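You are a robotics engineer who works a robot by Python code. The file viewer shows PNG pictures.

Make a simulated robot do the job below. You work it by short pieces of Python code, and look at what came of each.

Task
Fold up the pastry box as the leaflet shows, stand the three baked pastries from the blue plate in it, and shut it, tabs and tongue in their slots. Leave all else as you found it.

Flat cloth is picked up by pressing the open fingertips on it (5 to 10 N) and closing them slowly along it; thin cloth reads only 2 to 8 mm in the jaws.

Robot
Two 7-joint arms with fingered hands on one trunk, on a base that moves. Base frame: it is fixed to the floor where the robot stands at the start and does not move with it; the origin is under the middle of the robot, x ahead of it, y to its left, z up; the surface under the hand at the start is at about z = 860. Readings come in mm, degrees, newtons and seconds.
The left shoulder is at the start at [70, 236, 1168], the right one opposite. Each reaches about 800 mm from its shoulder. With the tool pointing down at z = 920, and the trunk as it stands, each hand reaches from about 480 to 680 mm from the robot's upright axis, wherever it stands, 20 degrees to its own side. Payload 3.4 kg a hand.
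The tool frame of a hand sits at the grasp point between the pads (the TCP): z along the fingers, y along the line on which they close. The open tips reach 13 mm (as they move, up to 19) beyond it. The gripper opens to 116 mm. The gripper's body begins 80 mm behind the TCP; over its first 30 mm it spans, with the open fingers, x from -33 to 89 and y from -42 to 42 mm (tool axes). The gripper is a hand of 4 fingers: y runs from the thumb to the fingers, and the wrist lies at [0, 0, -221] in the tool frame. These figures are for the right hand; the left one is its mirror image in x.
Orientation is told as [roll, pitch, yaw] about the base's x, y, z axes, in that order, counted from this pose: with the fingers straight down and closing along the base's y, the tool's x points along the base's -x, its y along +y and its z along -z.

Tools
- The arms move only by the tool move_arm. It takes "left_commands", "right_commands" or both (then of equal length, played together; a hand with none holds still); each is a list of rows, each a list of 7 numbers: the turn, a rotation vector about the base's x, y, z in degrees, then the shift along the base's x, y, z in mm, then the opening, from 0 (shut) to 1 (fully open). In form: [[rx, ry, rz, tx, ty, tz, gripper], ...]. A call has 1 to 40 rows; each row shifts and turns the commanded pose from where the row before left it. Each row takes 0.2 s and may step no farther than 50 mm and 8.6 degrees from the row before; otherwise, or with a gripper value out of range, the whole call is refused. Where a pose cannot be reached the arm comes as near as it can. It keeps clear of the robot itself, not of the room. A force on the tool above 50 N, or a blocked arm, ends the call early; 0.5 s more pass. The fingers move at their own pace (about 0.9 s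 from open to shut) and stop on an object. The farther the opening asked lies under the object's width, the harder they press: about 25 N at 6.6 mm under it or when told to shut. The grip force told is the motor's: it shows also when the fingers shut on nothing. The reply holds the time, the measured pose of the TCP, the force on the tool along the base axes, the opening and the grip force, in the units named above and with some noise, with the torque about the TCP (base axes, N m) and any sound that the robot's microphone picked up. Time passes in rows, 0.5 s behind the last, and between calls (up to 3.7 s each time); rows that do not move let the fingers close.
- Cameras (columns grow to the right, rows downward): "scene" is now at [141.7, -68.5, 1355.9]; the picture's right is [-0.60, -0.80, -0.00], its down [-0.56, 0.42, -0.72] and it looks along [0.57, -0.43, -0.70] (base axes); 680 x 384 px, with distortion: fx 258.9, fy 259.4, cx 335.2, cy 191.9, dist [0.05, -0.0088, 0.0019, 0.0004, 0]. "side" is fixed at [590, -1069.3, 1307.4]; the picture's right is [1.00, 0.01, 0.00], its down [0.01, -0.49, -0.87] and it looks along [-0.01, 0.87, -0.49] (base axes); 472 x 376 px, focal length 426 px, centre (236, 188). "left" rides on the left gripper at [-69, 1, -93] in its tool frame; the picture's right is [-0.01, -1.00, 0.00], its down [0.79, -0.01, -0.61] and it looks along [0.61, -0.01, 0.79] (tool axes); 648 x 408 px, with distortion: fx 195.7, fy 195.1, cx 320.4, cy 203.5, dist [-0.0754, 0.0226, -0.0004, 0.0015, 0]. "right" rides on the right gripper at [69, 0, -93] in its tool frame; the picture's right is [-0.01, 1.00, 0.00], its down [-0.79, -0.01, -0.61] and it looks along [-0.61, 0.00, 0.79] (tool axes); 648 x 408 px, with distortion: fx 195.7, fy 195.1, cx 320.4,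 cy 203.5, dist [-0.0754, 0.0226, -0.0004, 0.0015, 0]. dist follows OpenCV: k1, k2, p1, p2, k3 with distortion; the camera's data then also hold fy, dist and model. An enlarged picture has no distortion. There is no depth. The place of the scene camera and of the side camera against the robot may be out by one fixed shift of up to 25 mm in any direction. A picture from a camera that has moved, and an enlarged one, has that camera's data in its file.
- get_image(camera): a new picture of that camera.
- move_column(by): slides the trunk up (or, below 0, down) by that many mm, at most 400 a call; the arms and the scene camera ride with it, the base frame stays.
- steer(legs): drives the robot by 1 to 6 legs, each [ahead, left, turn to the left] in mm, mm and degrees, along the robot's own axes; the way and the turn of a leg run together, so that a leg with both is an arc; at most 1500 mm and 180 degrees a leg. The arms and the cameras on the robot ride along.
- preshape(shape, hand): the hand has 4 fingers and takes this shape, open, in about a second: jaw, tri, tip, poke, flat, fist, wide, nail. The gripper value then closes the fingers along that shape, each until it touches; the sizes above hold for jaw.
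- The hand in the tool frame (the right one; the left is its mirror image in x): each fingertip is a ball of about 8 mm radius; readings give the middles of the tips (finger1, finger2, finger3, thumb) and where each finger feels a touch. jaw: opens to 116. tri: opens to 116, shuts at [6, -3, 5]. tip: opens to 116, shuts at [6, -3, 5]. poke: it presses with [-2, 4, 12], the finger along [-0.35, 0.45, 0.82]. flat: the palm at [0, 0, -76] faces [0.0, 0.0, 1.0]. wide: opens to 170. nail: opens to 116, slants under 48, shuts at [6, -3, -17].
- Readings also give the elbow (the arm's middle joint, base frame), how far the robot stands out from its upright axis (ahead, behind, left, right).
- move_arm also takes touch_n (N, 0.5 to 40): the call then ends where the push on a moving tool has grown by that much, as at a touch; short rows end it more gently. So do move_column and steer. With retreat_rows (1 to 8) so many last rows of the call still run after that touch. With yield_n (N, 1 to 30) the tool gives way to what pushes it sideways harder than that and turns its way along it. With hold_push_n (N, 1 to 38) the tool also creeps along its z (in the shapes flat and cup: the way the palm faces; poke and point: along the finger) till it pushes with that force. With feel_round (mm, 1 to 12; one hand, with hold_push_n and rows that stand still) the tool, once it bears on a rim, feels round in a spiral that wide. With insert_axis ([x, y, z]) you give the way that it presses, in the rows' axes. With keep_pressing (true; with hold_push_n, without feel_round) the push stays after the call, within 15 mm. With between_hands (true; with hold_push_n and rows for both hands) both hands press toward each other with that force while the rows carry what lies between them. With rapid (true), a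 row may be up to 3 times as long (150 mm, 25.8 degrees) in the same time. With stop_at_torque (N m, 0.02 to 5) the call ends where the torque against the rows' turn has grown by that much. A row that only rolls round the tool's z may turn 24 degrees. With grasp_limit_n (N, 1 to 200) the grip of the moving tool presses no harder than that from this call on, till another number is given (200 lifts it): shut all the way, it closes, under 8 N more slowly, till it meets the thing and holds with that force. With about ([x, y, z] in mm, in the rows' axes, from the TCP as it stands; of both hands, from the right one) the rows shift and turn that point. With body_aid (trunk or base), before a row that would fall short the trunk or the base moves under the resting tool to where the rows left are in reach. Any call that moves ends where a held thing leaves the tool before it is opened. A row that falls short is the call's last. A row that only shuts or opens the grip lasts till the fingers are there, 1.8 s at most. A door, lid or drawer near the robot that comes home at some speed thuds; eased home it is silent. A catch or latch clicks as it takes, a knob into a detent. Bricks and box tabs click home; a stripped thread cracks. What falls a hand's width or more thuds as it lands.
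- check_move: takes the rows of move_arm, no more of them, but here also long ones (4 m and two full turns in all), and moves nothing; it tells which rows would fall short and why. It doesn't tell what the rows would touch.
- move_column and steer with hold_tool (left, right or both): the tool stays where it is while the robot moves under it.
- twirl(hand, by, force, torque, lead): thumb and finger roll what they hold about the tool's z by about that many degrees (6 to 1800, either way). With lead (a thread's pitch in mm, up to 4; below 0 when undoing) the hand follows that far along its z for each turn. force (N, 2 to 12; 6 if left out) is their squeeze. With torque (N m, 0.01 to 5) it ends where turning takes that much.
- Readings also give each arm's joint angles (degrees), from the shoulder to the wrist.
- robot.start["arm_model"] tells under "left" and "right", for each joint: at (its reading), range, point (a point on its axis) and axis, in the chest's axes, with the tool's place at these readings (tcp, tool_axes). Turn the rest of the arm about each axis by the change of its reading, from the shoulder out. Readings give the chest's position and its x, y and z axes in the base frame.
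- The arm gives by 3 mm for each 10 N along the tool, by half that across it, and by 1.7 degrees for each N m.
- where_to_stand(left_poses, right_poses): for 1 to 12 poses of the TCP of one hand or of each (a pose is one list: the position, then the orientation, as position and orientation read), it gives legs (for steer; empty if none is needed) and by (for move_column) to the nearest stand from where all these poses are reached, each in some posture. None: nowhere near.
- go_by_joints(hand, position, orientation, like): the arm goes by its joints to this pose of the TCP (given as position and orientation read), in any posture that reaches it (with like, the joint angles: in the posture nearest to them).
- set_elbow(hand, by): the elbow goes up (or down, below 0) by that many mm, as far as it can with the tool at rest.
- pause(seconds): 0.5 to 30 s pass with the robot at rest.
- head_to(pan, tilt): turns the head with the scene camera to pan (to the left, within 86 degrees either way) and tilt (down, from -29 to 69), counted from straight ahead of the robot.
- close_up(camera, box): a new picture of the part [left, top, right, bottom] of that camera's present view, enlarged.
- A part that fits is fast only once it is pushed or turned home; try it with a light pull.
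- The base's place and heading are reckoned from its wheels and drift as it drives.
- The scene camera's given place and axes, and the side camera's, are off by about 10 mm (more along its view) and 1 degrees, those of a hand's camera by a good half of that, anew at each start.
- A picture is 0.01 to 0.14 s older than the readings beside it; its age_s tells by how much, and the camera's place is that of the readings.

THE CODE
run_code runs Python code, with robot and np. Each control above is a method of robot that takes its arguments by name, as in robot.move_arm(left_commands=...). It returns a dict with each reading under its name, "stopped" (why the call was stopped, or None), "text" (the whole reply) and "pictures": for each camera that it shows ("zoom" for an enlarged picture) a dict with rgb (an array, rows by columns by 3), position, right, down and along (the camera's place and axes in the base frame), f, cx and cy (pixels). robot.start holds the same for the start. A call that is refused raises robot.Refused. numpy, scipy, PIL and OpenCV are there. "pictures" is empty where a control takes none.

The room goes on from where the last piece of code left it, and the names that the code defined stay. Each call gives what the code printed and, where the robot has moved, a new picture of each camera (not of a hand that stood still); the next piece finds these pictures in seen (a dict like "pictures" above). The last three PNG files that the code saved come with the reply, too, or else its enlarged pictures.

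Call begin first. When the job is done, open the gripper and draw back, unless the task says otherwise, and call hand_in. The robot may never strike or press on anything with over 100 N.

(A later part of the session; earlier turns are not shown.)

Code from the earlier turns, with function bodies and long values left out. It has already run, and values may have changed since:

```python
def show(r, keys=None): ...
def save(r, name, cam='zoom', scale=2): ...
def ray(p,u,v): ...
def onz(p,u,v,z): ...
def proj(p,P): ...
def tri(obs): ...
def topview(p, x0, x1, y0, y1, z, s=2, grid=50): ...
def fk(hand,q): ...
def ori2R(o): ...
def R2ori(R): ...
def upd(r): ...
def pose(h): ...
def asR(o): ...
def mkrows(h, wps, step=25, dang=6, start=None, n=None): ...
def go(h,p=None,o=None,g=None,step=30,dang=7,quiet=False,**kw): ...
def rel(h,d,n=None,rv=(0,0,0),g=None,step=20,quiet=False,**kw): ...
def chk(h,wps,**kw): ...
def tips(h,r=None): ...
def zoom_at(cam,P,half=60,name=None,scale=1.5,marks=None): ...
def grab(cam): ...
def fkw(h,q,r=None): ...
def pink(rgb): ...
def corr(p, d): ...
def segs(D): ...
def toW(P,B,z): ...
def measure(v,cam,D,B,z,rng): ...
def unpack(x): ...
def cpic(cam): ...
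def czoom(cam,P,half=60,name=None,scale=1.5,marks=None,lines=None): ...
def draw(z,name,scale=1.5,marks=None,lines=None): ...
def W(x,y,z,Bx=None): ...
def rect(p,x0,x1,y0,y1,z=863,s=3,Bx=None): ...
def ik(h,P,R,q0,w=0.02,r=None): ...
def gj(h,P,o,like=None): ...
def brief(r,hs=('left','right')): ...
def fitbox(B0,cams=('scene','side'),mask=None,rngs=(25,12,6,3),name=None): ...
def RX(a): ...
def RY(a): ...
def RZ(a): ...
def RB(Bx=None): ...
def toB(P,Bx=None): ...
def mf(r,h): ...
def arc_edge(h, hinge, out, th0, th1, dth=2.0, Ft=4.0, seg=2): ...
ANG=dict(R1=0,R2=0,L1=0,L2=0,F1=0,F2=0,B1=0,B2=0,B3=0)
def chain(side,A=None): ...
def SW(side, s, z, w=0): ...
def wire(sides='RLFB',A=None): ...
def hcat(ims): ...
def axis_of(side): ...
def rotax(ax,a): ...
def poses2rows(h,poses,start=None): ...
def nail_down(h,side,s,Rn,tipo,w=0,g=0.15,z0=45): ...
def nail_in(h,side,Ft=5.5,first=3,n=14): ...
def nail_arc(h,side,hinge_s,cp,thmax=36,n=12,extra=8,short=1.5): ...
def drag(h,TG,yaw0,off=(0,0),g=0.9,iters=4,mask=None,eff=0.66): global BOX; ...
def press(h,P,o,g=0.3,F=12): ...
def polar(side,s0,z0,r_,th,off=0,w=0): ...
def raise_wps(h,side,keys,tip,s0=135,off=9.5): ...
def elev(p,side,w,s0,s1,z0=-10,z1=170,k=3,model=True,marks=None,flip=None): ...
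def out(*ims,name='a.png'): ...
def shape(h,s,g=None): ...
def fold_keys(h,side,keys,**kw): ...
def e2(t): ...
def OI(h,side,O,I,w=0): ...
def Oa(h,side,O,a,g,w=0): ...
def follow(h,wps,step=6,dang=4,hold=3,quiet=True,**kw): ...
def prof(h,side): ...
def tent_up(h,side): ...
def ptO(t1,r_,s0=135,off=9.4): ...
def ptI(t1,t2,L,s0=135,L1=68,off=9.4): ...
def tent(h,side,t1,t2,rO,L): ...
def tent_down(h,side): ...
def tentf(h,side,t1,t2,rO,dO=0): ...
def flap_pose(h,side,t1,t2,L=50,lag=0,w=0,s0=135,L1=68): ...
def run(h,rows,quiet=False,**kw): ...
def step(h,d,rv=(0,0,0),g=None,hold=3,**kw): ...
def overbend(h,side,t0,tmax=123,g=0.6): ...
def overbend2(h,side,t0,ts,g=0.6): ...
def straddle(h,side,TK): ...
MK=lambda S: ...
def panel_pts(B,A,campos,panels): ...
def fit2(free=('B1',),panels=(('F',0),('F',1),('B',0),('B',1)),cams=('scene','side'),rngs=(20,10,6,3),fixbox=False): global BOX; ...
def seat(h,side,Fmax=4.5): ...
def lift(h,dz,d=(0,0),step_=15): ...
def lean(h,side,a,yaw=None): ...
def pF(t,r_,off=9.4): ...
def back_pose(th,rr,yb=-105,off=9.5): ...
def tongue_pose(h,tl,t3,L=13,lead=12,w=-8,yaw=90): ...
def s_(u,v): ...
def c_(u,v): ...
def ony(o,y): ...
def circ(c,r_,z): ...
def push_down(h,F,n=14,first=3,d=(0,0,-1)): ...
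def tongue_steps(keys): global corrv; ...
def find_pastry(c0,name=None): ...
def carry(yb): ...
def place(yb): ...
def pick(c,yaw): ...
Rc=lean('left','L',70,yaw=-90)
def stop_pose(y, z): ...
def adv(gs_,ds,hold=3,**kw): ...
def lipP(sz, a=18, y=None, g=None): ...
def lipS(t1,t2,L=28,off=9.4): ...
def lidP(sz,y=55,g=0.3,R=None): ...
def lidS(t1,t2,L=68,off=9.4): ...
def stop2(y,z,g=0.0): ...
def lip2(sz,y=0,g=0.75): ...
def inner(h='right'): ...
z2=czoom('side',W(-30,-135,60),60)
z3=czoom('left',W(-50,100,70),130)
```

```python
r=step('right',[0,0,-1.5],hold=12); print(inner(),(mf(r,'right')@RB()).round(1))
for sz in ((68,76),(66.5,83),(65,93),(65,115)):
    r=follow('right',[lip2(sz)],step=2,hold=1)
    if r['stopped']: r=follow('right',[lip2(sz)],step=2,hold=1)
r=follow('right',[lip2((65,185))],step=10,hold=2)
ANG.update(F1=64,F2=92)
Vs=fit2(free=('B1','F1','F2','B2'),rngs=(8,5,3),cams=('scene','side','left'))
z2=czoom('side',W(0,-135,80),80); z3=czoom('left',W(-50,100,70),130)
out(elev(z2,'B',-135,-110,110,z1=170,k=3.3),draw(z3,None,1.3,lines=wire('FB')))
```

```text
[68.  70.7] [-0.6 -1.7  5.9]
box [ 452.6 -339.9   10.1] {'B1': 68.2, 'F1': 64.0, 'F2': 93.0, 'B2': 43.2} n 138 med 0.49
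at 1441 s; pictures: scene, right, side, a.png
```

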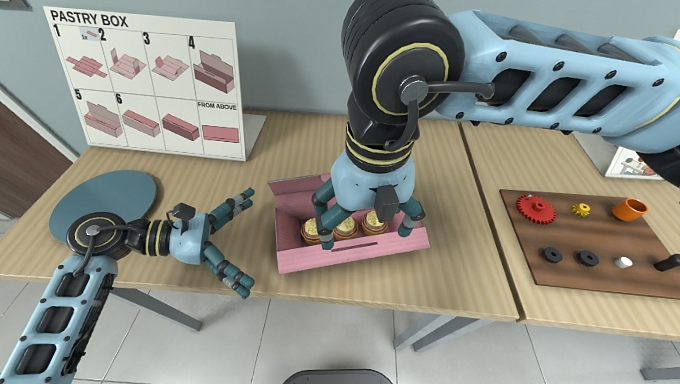

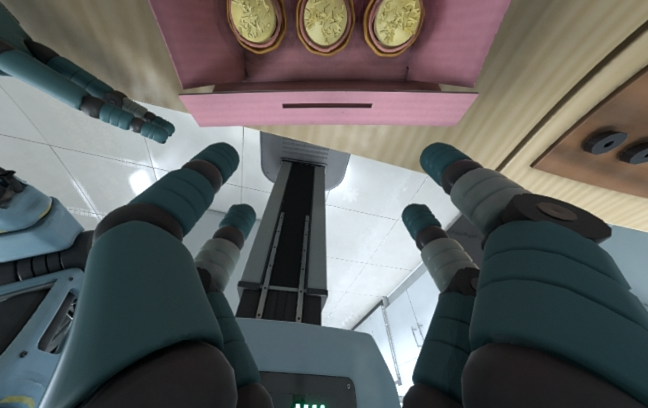

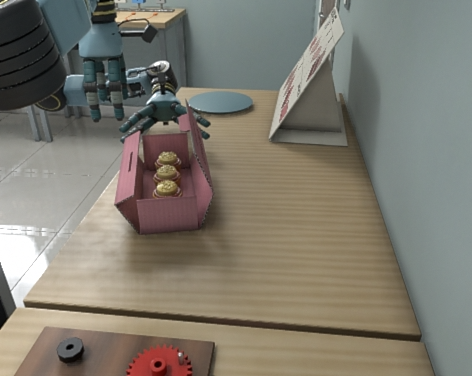

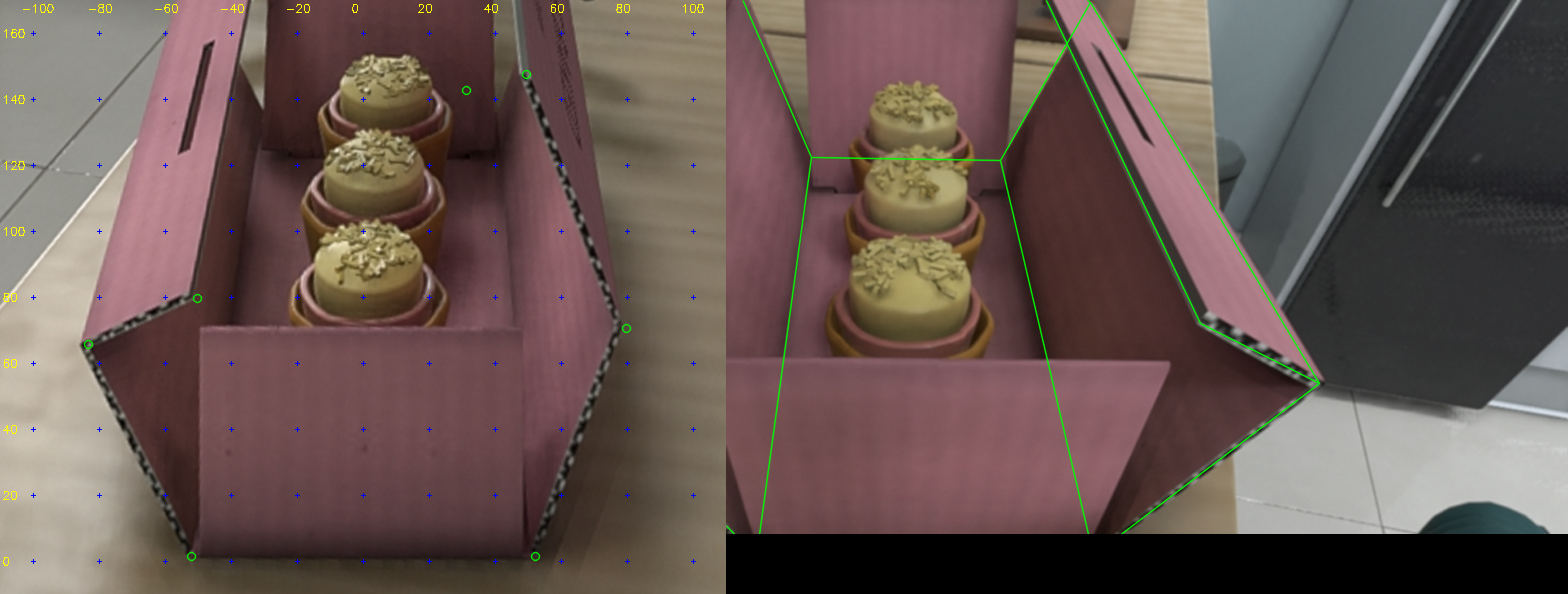

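```python
Rl=RB()@ori2R([0,0,180])
def near(h='right'):
    T=toB(tips(h)); i=np.argsort(T[:,0])[:2]; return np.array([T[i,0].mean(),T[i,2].mean()]).round(1)
def lp(t1,t2,L,off=9.4): return lidP(lidS(t1,t2,L,off),0,0.75)
path=[(68,43,74),(75,48,73),(81,53,72),(89,63,69),(90,72,65),(87,80,58),(79,88,50),(72,95,45),(65,101,42),(58,108,41),(50,113,40),(43,117,40)]
print([lidS(*p).round(1).tolist() for p in path])
wps=[lidP((0,190),0,0.75),lidP((72,185),0,0.75),lp(68,43,74,16)]
print(chk('right',wps+[lp(*p) for p in path]))
r=follow('right',wps,step=12,quiet=False); print(near())
for p in path[:6]:
    r=follow('right',[lp(*p)],step=3,hold=2)
    print(p,near(),'R',(mf(r,'right')@RB()).round(1),r.get('right_touch'))
    if r['stopped'] or np.linalg.norm(mf(r,'right'))>8: break
ANG.update(B1=p[0],B2=p[1])
z2=czoom('side',W(0,-135,80),80); z3=czoom('left',W(0,100,80),160)
out(elev(z2,'B',-135,-110,110,z1=170,k=3.3,marks=tips('right')),draw(z3,None,1.3,lines=wire('FB')))
```

```text
[[62.2, 143.0], [39.4, 139.8], [20.4, 133.4], [-3.2, 116.7], [-6.9, 105.0], [1.5, 98.1], [19.6, 95.0], [33.3, 91.6], [45.0, 88.3], [54.0, 83.7], [64.4, 79.3], [72.1, 74.8]]
every row is in reach
every row is in reach
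right fingertips at the last pose, as now bent (base frame): [[570.0, -371.0, 936.0], [533.0, -379.0, 936.0], [514.0, -277.0, 936.0], [552.0, -270.0, 936.0]]
R p [539.2, -325.2, 1010.1] o [-0.1, -0.2, -170.0] F [-0.7, -0.1, -0.5] w 87.3 gf 0.1 q [93, 12, -86, 76, -88, 96, -35]
   left_mean force: [0.22, -0.22, -0.07]
   right_mean force: [-0.32, 0.0, -0.4]
[ 69.1 145.1]
(68, 43, 74) [ 61.8 143.2] R [-0.3  0.   0.3] None
(75, 48, 73) [ 40.6 139.7] R [-0.2  0.2  0.4] [None, None, [-24.4, -57.6, 11.6], None]
(81, 53, 72) [ 19.4 133.1] R [0.3 0.1 0.7] [None, None, [-23.6, -56.6, 12.9], None]
(89, 63, 69) [ -2.5 116.9] R [ 1.4 -0.4  1.7] [None, [-22.7, 56.9, 11.5], [-23.1, -57.2, 12.0], None]
(90, 72, 65) [ -6.6 105.3] R [-0.1  0.1  2.9] [None, [-22.7, 57.1, 11.8], [-23.6, -57.3, 11.3], None]
(87, 80, 58) [ 0.9 99.2] R [-0.1 -0.   3.1] [None, [-23.2, 56.9, 11.7], [-22.8, -56.3, 12.9], None]
at 1457 s; pictures: scene, right, side, a.png
```

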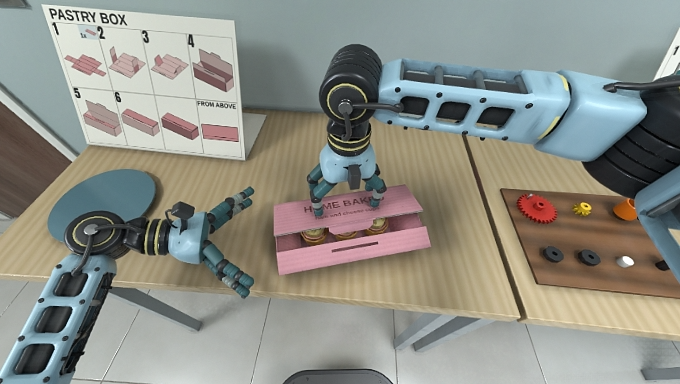

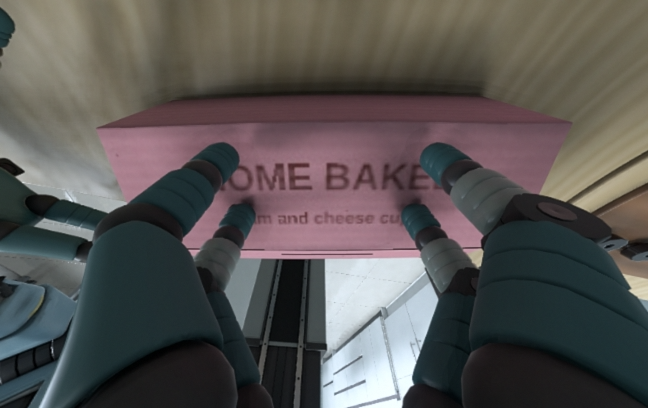

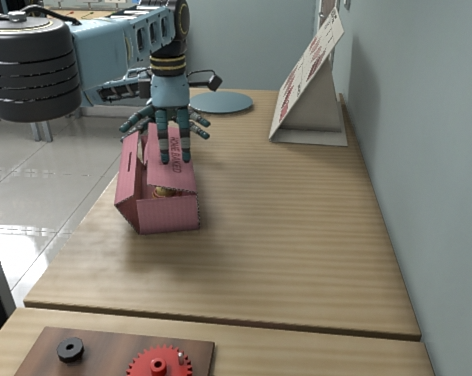

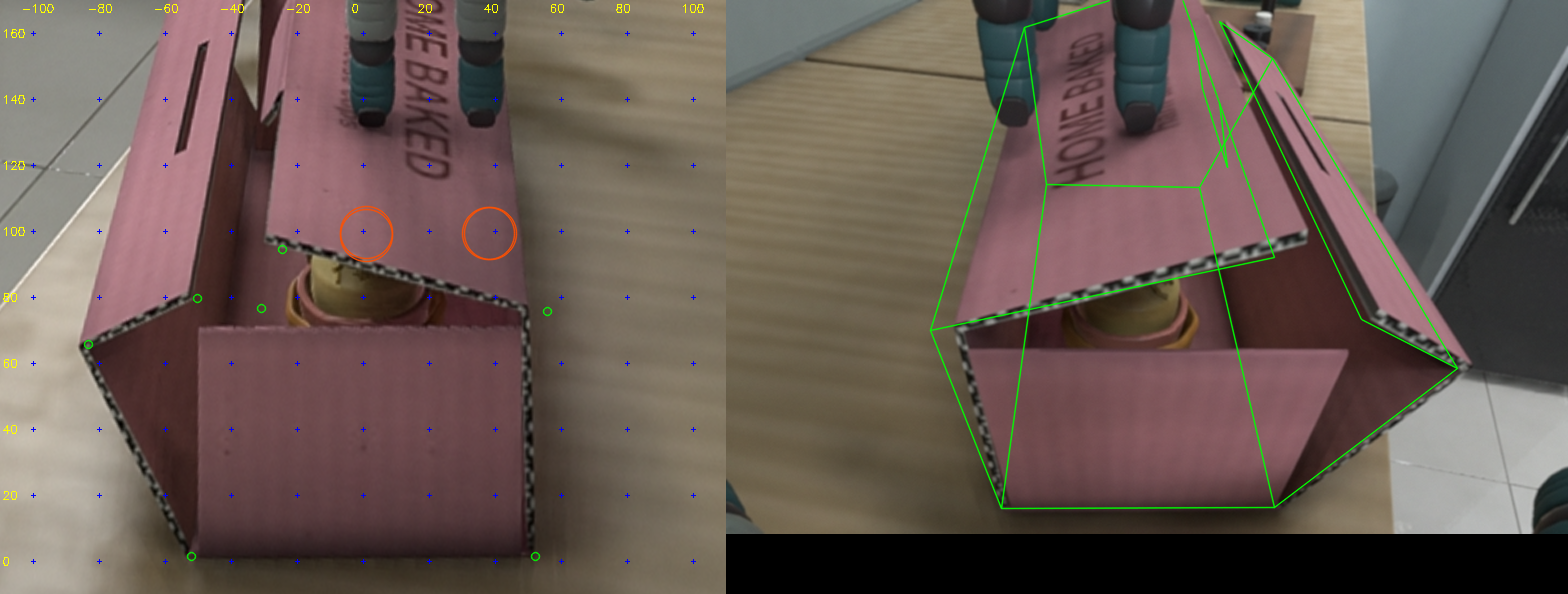

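```python
for sz in ((10,96),(20,93.5),(32,91),(44,88)):
    r=follow('right',[lidP(sz,0,0.75)],step=2.5,hold=2)
    print(sz,near(),'R',(mf(r,'right')@RB()).round(1),r.get('right_touch'))
    if r['stopped'] or np.linalg.norm(mf(r,'right'))>9: break
ANG.update(B1=68,B2=97)
z2=czoom('side',W(0,-135,80),80); z3=czoom('left',W(0,100,80),160)
out(elev(z2,'B',-135,-110,120,z1=140,k=3.6,marks=tips('right')),draw(z3,None,1.3,lines=wire('FB')))
```

```text
(10, 96) [12.2 93.8] R [-0.5 -0.3  3.5] [None, [-23.1, 55.1, 11.3], [-22.9, -57.7, 12.1], None]
(20, 93.5) [18.8 92.1] R [0.1 0.2 3.3] [None, [-22.8, 57.9, 11.8], [-22.9, -56.2, 11.6], None]
(32, 91) [32.3 91.1] R [-0.5 -0.1  4.3] [None, [-23.2, 57.5, 11.9], [-22.7, -57.1, 13.0], None]
(44, 88) [42.7 90.7] R [-0.2  0.3  7.8] [None, [-22.9, 58.5, 11.8], [-23.1, -58.7, 12.2], None]
at 1464 s; pictures: scene, right, side, a.png
```

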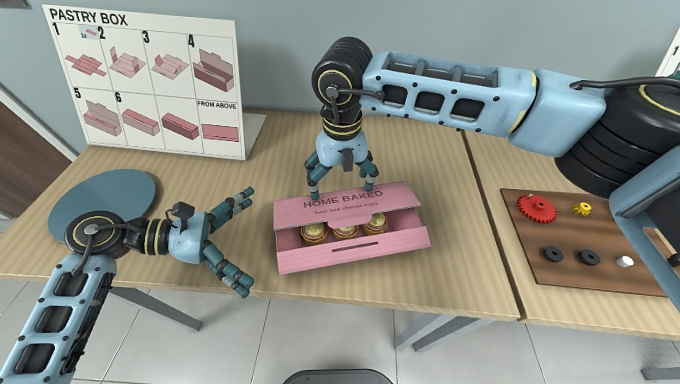

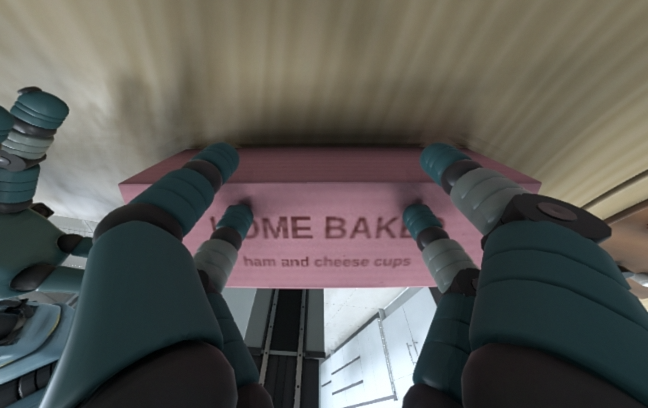

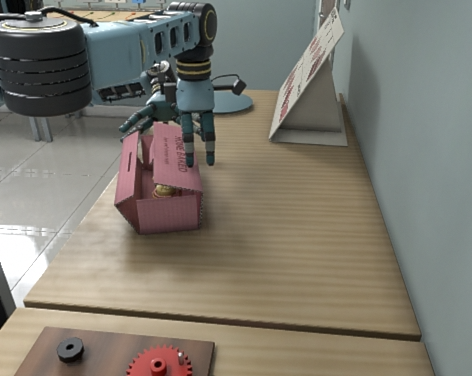

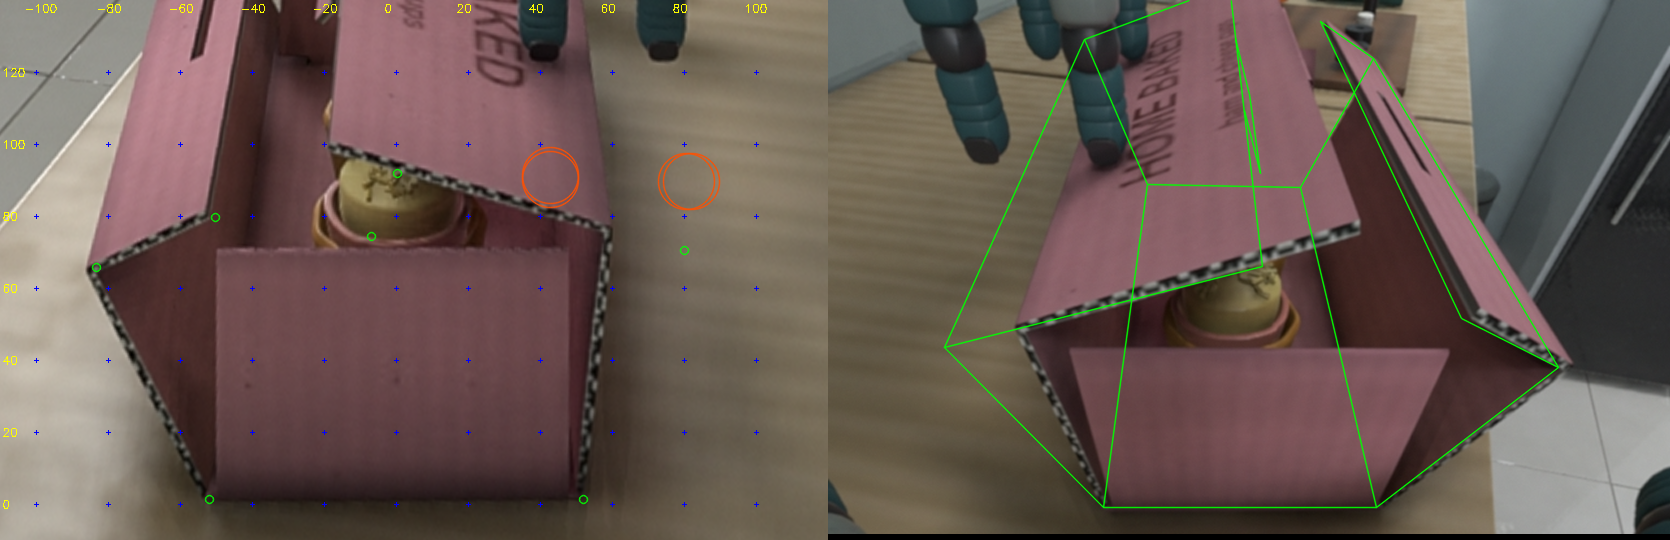

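```python
ANG.update(B1=84,B2=80)
Vs=fit2(free=('B1','F1','F2','B2'),rngs=(8,5,3),cams=('scene','side','left'))
for p in ((84,88,18),(78,94,18),(72,100,18)):
    r=follow('right',[lp(*p)],step=1.5,hold=3)
    print(p,lidS(*p).round(1),near(),'R',(mf(r,'right')@RB()).round(1),r.get('right_touch'))
    if r['stopped'] or np.linalg.norm(mf(r,'right'))>14: break
ANG.update(B1=p[0],B2=p[1])
z2=czoom('side',W(0,-135,80),80); z3=czoom('left',W(0,100,80),160)
out(elev(z2,'B',-135,-110,120,z1=140,k=3.6,marks=tips('right')),draw(z3,None,1.3,lines=wire('FB')))
```

```text
box [ 451.6 -340.3   10.4] {'B1': 84.7, 'F1': 63.4, 'F2': 92.8, 'B2': 78.3} n 140 med 0.55
(84, 88, 18) [43.3 87.4] [44.7 85.9] R [-0.2 -0.   8. ] [None, [-22.9, 57.4, 11.4], [-23.3, -58.7, 11.8], None]
(78, 94, 18) [51.  86.2] [51.1 86.1] R [0.4 0.8 7.2] [None, [-23.5, 56.3, 12.1], [-23.1, -55.9, 11.8], None]
(72, 100, 18) [58.5 84.2] [58. 84.] R [0.4 1.7 7.4] [None, [-22.9, 55.9, 13.3], [-22.5, -55.8, 12.0], None]
at 1469 s; pictures: scene, right, side, a.png
```

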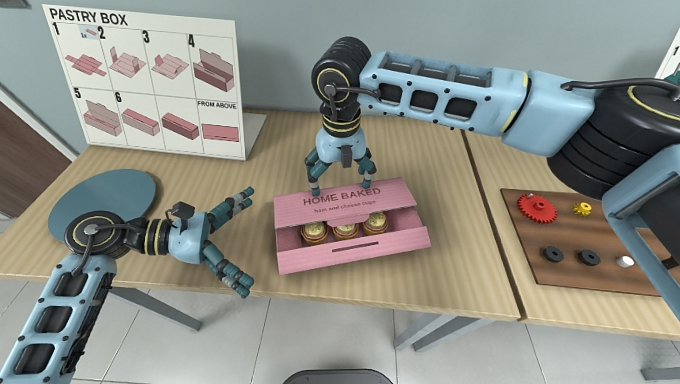

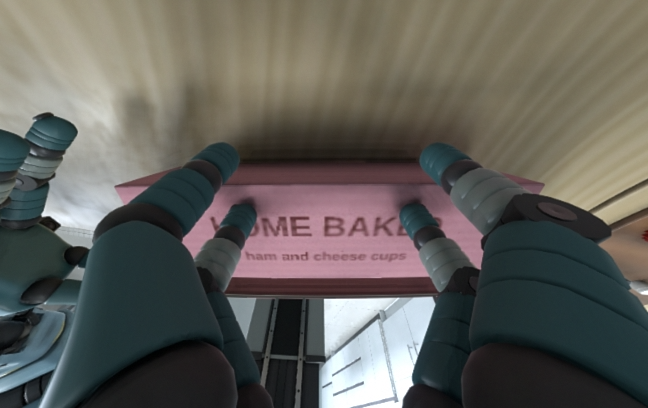

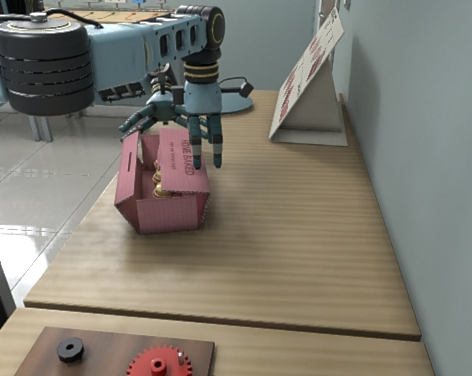

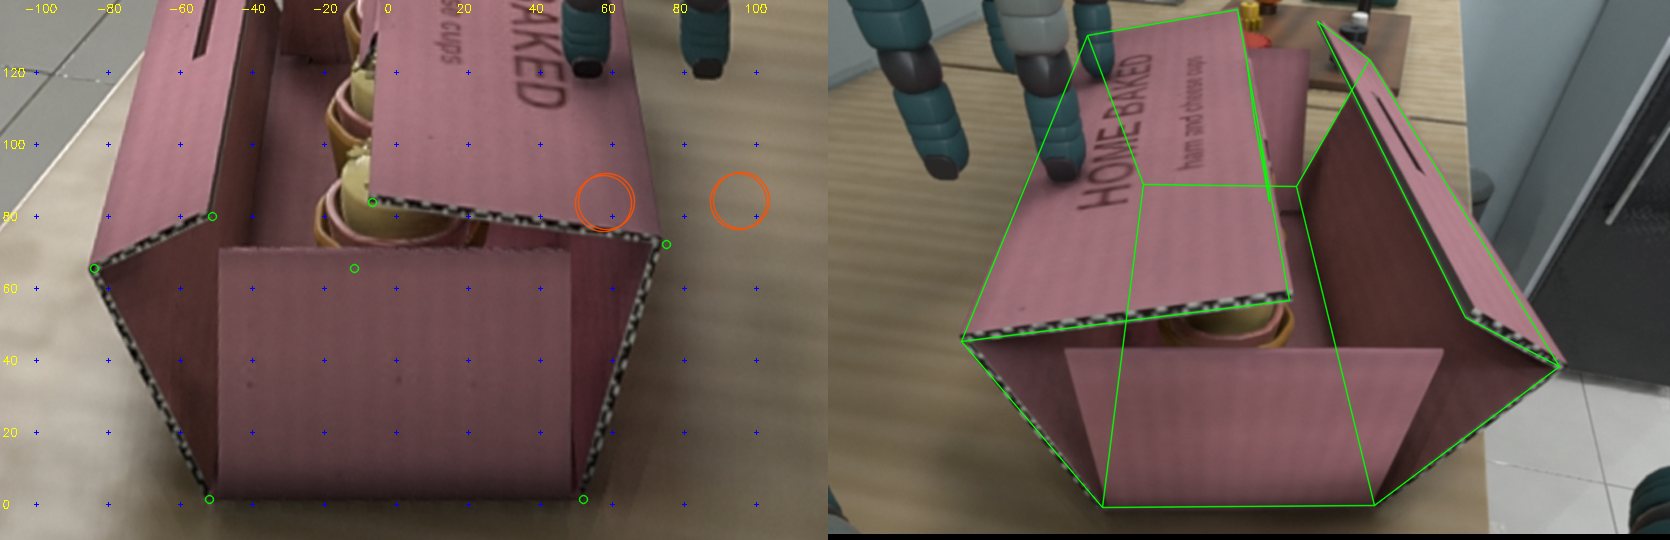

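```python
for p in ((66,105.5,17.5),(60,110,17.5),(54,113,17.5)):
    r=follow('right',[lp(*p)],step=1.5,hold=3)
    print(p,lidS(*p).round(1),near(),'R',(mf(r,'right')@RB()).round(1),r.get('right_touch'))
    if r['stopped'] or np.linalg.norm(mf(r,'right'))>12: break
ANG.update(B1=p[0],B2=p[1])
z2=czoom('side',W(0,-135,80),80); z3=czoom('left',W(0,100,80),160)
out(elev(z2,'B',-135,-110,120,z1=140,k=3.6,marks=tips('right')),draw(z3,None,1.3,lines=wire('FB')))
```

```text
(66, 105.5, 17.5) [66.4 81.4] [66.9 78.7] R [ 0.8 -0.1  6.9] [None, [-23.8, 59.0, 11.5], [-23.1, -55.3, 11.9], None]
(60, 110, 17.5) [73.6 78.3] [74.  78.2] R [ 1.2 -2.4  6.7] [None, [-23.1, 58.0, 12.1], [-22.6, -56.6, 11.9], None]
(54, 113, 17.5) [80.9 74.9] [83.9 75.5] R [ 1.4 -1.2  5.1] [None, [-22.8, 57.1, 12.1], [-23.5, -57.6, 10.9], None]
at 1476 s; pictures: scene, right, side, a.png
```

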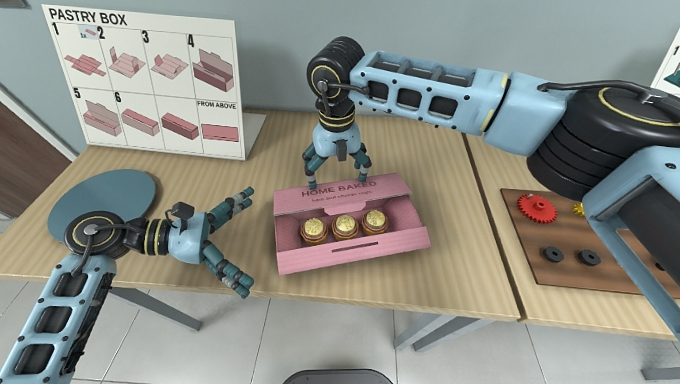

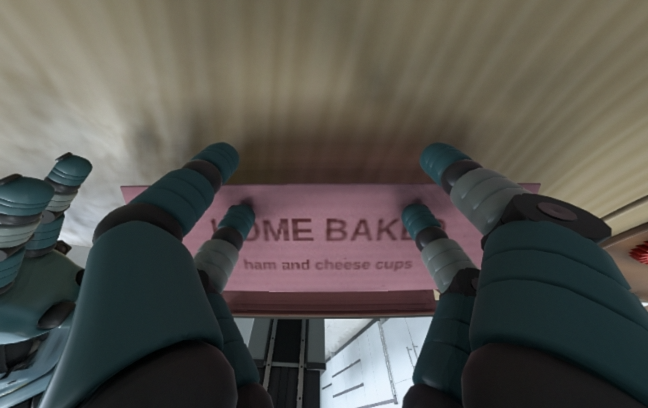

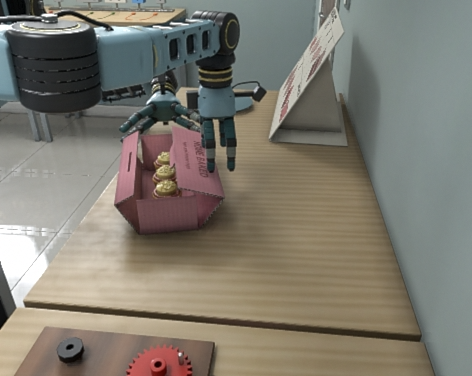

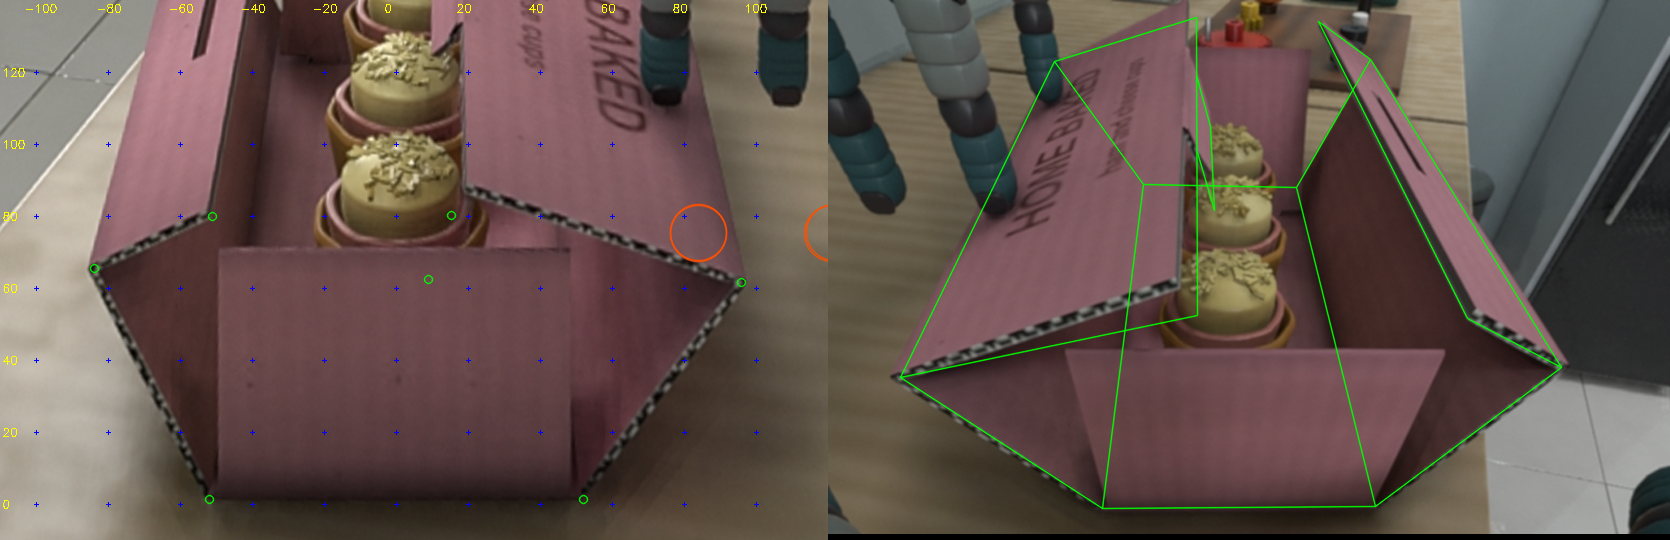

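```python
for sz in ((84,72.5),(86.5,70.5),(89,68.5),(91.5,66.5)):
    r=follow('right',[lidP(sz,0,0.75)],step=1.2,hold=3)
    print(sz,near(),'R',(mf(r,'right')@RB()).round(1),r.get('right_touch'))
    if r['stopped'] or np.linalg.norm(mf(r,'right'))>12: break
ANG.update(B1=45,B2=117)
z2=czoom('side',W(0,-135,80),80); z3=czoom('left',W(0,100,80),160)
out(elev(z2,'B',-135,-110,120,z1=140,k=3.6,marks=tips('right')),draw(z3,None,1.3,lines=wire('FB')))
```

```text
(84, 72.5) [83.9 72.3] R [2.  0.  7.1] [None, [-23.1, 56.8, 12.0], [-22.8, -57.8, 11.8], None]
(86.5, 70.5) [85.4 69.7] R [2.5 1.4 6.6] [None, [-22.9, 56.6, 12.0], [-22.3, -56.8, 12.2], None]
(89, 68.5) [90.5 67.3] R [2.4 0.2 5.8] [None, [-22.9, 57.2, 11.9], [-23.2, -57.0, 13.1], None]
(91.5, 66.5) [91.9 67.7] R [ 2.4 -0.4  5.6] [None, [-22.4, 57.2, 11.4], [-23.4, -56.8, 11.8], None]
at 1482 s; pictures: scene, right, side, a.png
```

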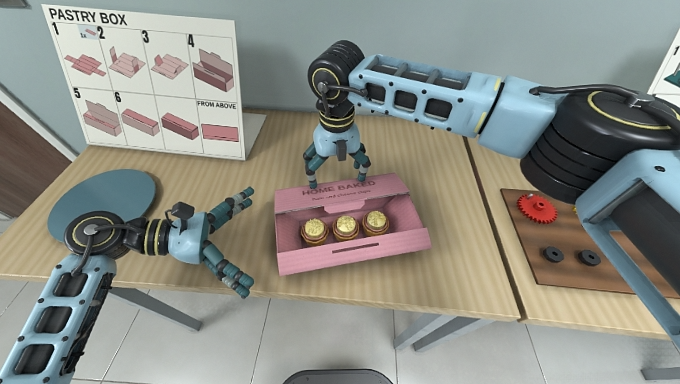

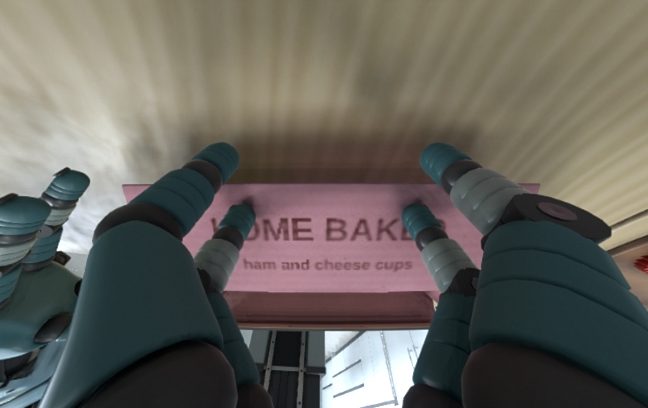

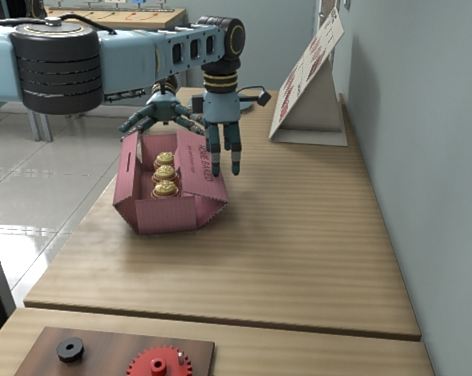

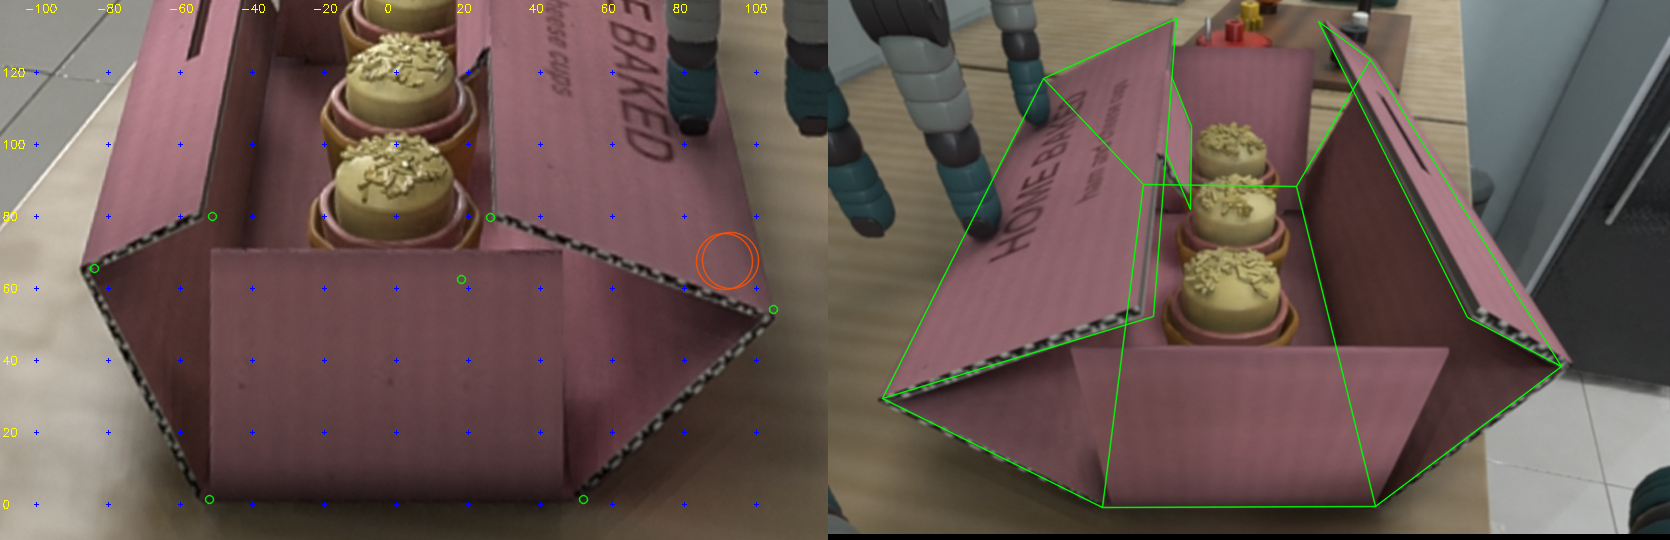

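```python
r=upd(robot.pause(seconds=12)); print((mf(r,'right')@RB()).round(1))
for sz in ((90,72),(87,78),(84,86),(82,100),(82,125)):
    r=follow('right',[lidP(sz,0,0.75)],step=2,hold=1)
    if r['stopped']: r=follow('right',[lidP(sz,0,0.75)],step=2,hold=1)
    print(sz,near(),'R',(np.array(r['right_ft_force'])@RB()).round(1))
r=follow('right',[lidP((80,165),0,0.75)],step=10,hold=2)
ANG.update(B1=54,B2=90)
Vs=fit2(free=('B1','F1','F2','B2'),rngs=(14,8,5,3),cams=('scene','side','left'))
z2=czoom('side',W(0,-135,80),80); z3=czoom('left',W(0,100,80),160)
out(elev(z2,'B',-135,-110,120,z1=140,k=3.6,marks=tips('right')),draw(z3,None,1.3,lines=wire('FB')))
```

```text
[2.6 0.2 5.3]
(90, 72) [88.7 69.8] R [ 1.2 -0.   2. ]
(87, 78) [86.8 77.1] R [ 0.5 -0.2  0.7]
(84, 86) [84.1 83.7] R [-1.  -0.5  0.1]
(82, 100) [ 82.9 100.2] R [-0.4 -0.5 -0.2]
(82, 125) [ 79.7 123.1] R [-0.   0.5  0.5]
box [ 448.7 -340.8   10.1] {'B1': 48.8, 'F1': 63.8, 'F2': 92.2, 'B2': 95.3} n 156 med 0.57
at 1504 s; pictures: scene, right, side, a.png
```

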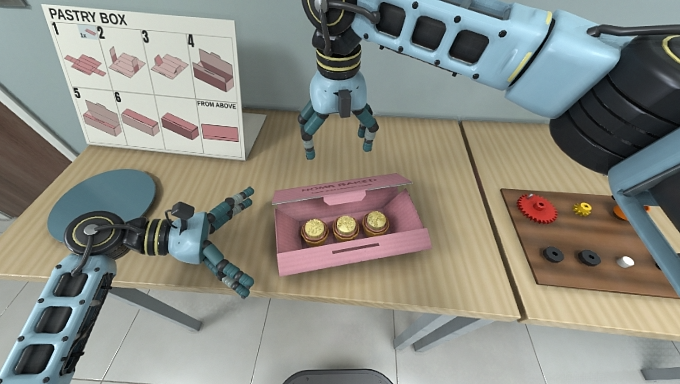

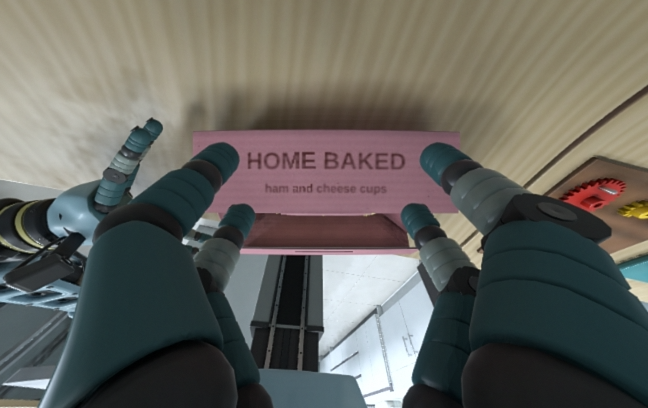

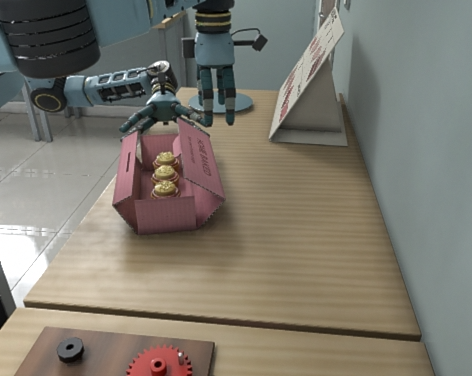

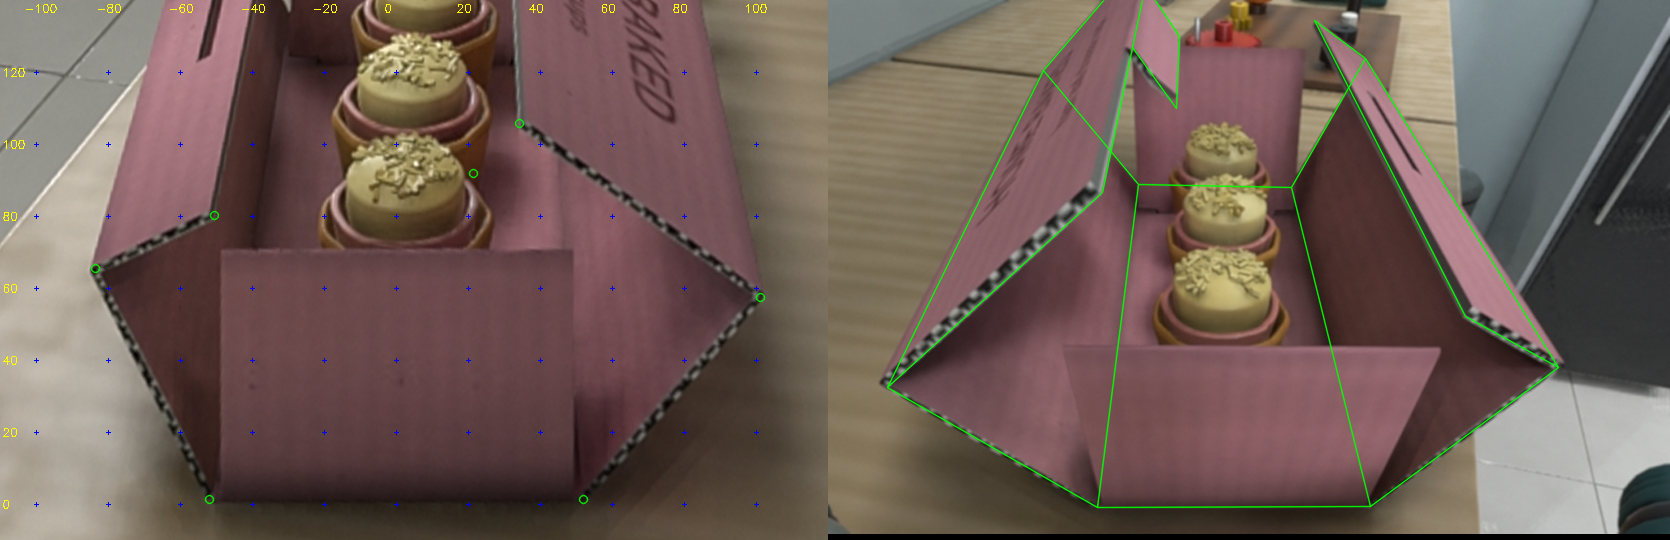

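```python
r=upd(robot.pause(seconds=30))
Vs=fit2(free=('B1','F1','F2','B2'),rngs=(6,4,3),cams=('scene','side','left'))
for b2 in (96,94,92,90,88,86):
    P,T=chain('B',dict(ANG,B1=90,B2=b2)); rr=np.linalg.norm(P[-1]-[52,1.5]); print(b2,rr.round(1),'lands x',(52-np.sqrt(rr**2-73**2)).round(1))
z3=czoom('left',W(35,30,100),70); z2=czoom('side',W(30,-60,95),40); z1=czoom('scene',W(30,0,95),45)
out(elev(z3,'B',35,0,70,z0=70,z1=130,k=7),draw(z3,None,1.0,lines=wire('B')),draw(z1,None,1.0,lines=wire('B')))
```

```text
box [ 448.5 -340.8   10.2] {'B1': 48.7, 'F1': 64.1, 'F2': 92.2, 'B2': 95.6} n 154 med 0.48
96 94.8 lands x -8.5
94 97.0 lands x -11.9
92 99.2 lands x -15.2
90 101.4 lands x -18.4
88 103.6 lands x -21.5
86 105.7 lands x -24.5
at 1534 s; pictures: scene, side, a.png
```

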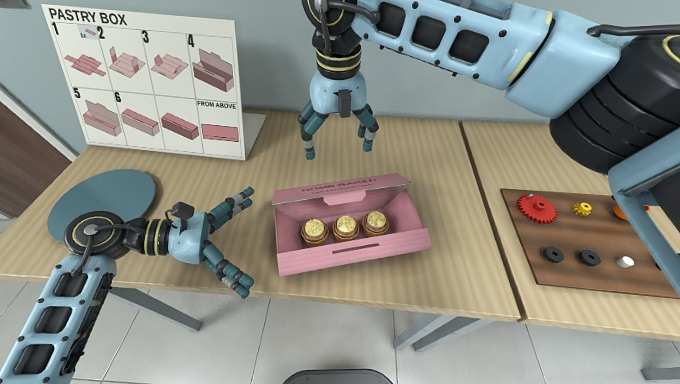

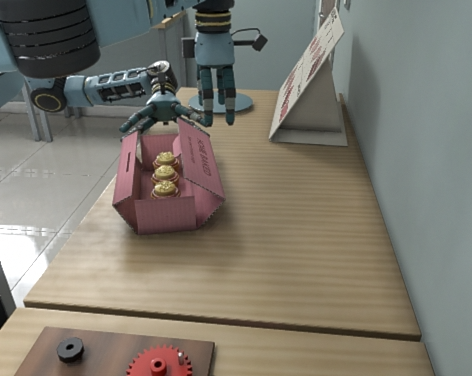

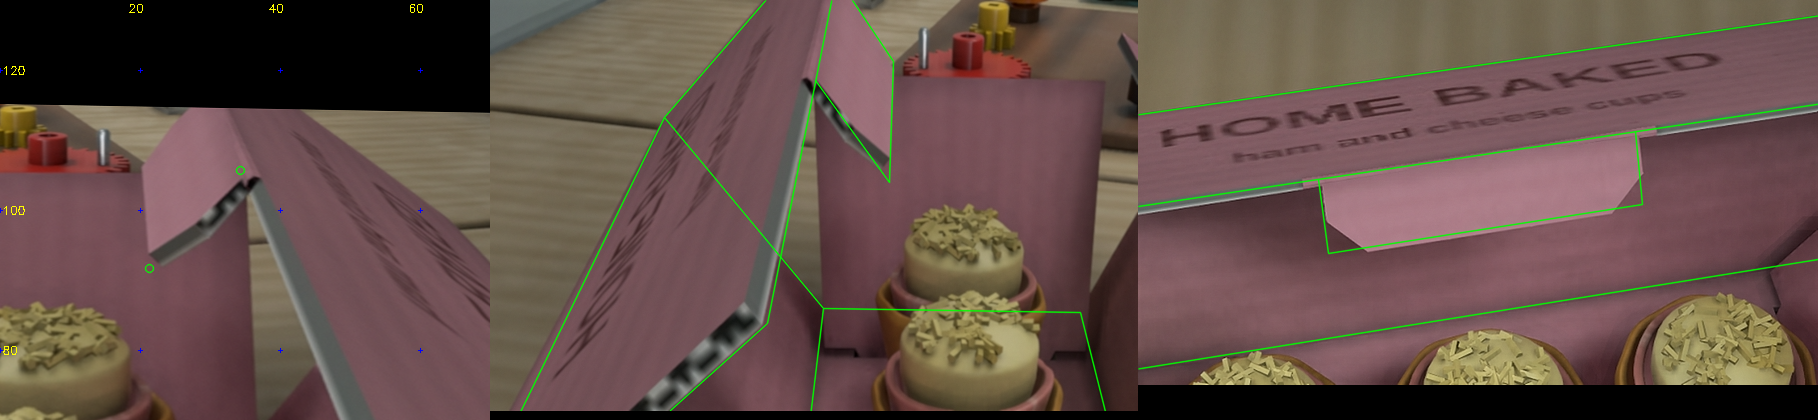

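```python
Rh=lean('right','R',66,yaw=180)
Ra=lean('left','F',12,yaw=0); ga=0.6; YA=55
def anchP(sz,y=None):
    outw=axis_of('F')[1]; y=YA if y is None else y
    v=[Ra@np.array([s*19,0,4.5]) for s in(1,-1)]; v=min(v,key=lambda q:q@outw)
    return SW('F',sz[0],sz[1],y)-v,Ra,ga
def hookP(x,y,z,g=0.3):
    # the far, lower ball at box (x,y,z)
    V=[Rh@np.array([a*19,b*(58*g+8),4.5]) for a in(1,-1) for b in(1,-1)]
    v=max(V,key=lambda q:q@(RB()@np.array([1.,0,-1.])))
    return W(x,y,z)-v,Rh,g
wr=[(W(60,-120,190),lean('right','R',25,yaw=180),0.3),hookP(45,-200,130),hookP(45,-170,90)]
print(chk('right',wr+[hookP(45,-115,86),hookP(50,-115,110)]))
wl=[(W(0,230,130),Rc,0.3),(W(-20,240,170),lean('left','L',30,yaw=-60),0.4),(W(-60,200,170),lean('left','F',8,yaw=0),ga),anchP((72,150))]
print(chk('left',wl+[anchP((70,80)),anchP((40,80))]))
r=follow('right',wr[:2],step=15,dang=6,quiet=False)
r=follow('left',[(W(0,225,120),Rc,1.0)],step=12,quiet=True)
shape('left','jaw',0.4)
r=follow('left',wl[1:],step=18,dang=7,quiet=False,grasp_limit_n=200)
z1=czoom('scene',W(0,0,60),170); z2=czoom('side',W(0,-135,80),110)
out(draw(z1,None,1.0,lines=wire('FB')),draw(z2,None,1.0))
```

```text
every row is in reach
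every row is in reach
right fingertips at the last pose, as now bent (base frame): [[520.0, -455.0, 947.0], [482.0, -462.0, 947.0], [475.0, -420.0, 1041.0], [512.0, -414.0, 1041.0]]
left hand would fall short: row 14, 15, 16, 17, 19 (row 14: joint 4 at its end (1 is at the shoulder); short by 6.0 mm and 6.0 degrees; another posture of the arm reaches the last pose; with body_aid the robot looks for a place from which the rows are in reach)
left hand would fall short: row 14, 15, 16, 17, 19 (row 14: joint 4 at its end (1 is at the shoulder); short by 6.0 mm and 6.0 degrees; another posture of the arm reaches the last pose; with body_aid the robot looks for a place from which the rows are in reach)
left fingertips at the last pose, as now bent (base frame): [[379.0, -203.0, 957.0], [342.0, -211.0, 948.0], [376.0, -396.0, 948.0], [412.0, -385.0, 953.0]]
R p [509.0, -527.2, 1015.1] o [-65.9, -0.1, -169.9] F [-0.3, 0.2, -0.5] w 35.1 gf 0.1 q [59, 62, -62, 83, -38, 82, -88]
   left_mean force: [0.11, -0.05, 0.13]
   right_mean force: [-0.19, 0.16, -0.02]
L p [374.8, -125.2, 1030.7] o [-12.7, -17.4, -25.9] F [0.1, -0.3, 0.8] w 54.8 gf 0.0 q [24, 74, -8, 144, -84, 90, -58]
   left hand out of reach, approached as far as the arm can: row 12 (row 12: joint 4 at its end (1 is at the shoulder); short by 3.0 mm and 2.0 degrees)
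at 1547 s; pictures: scene, right, left, side, a.png
```

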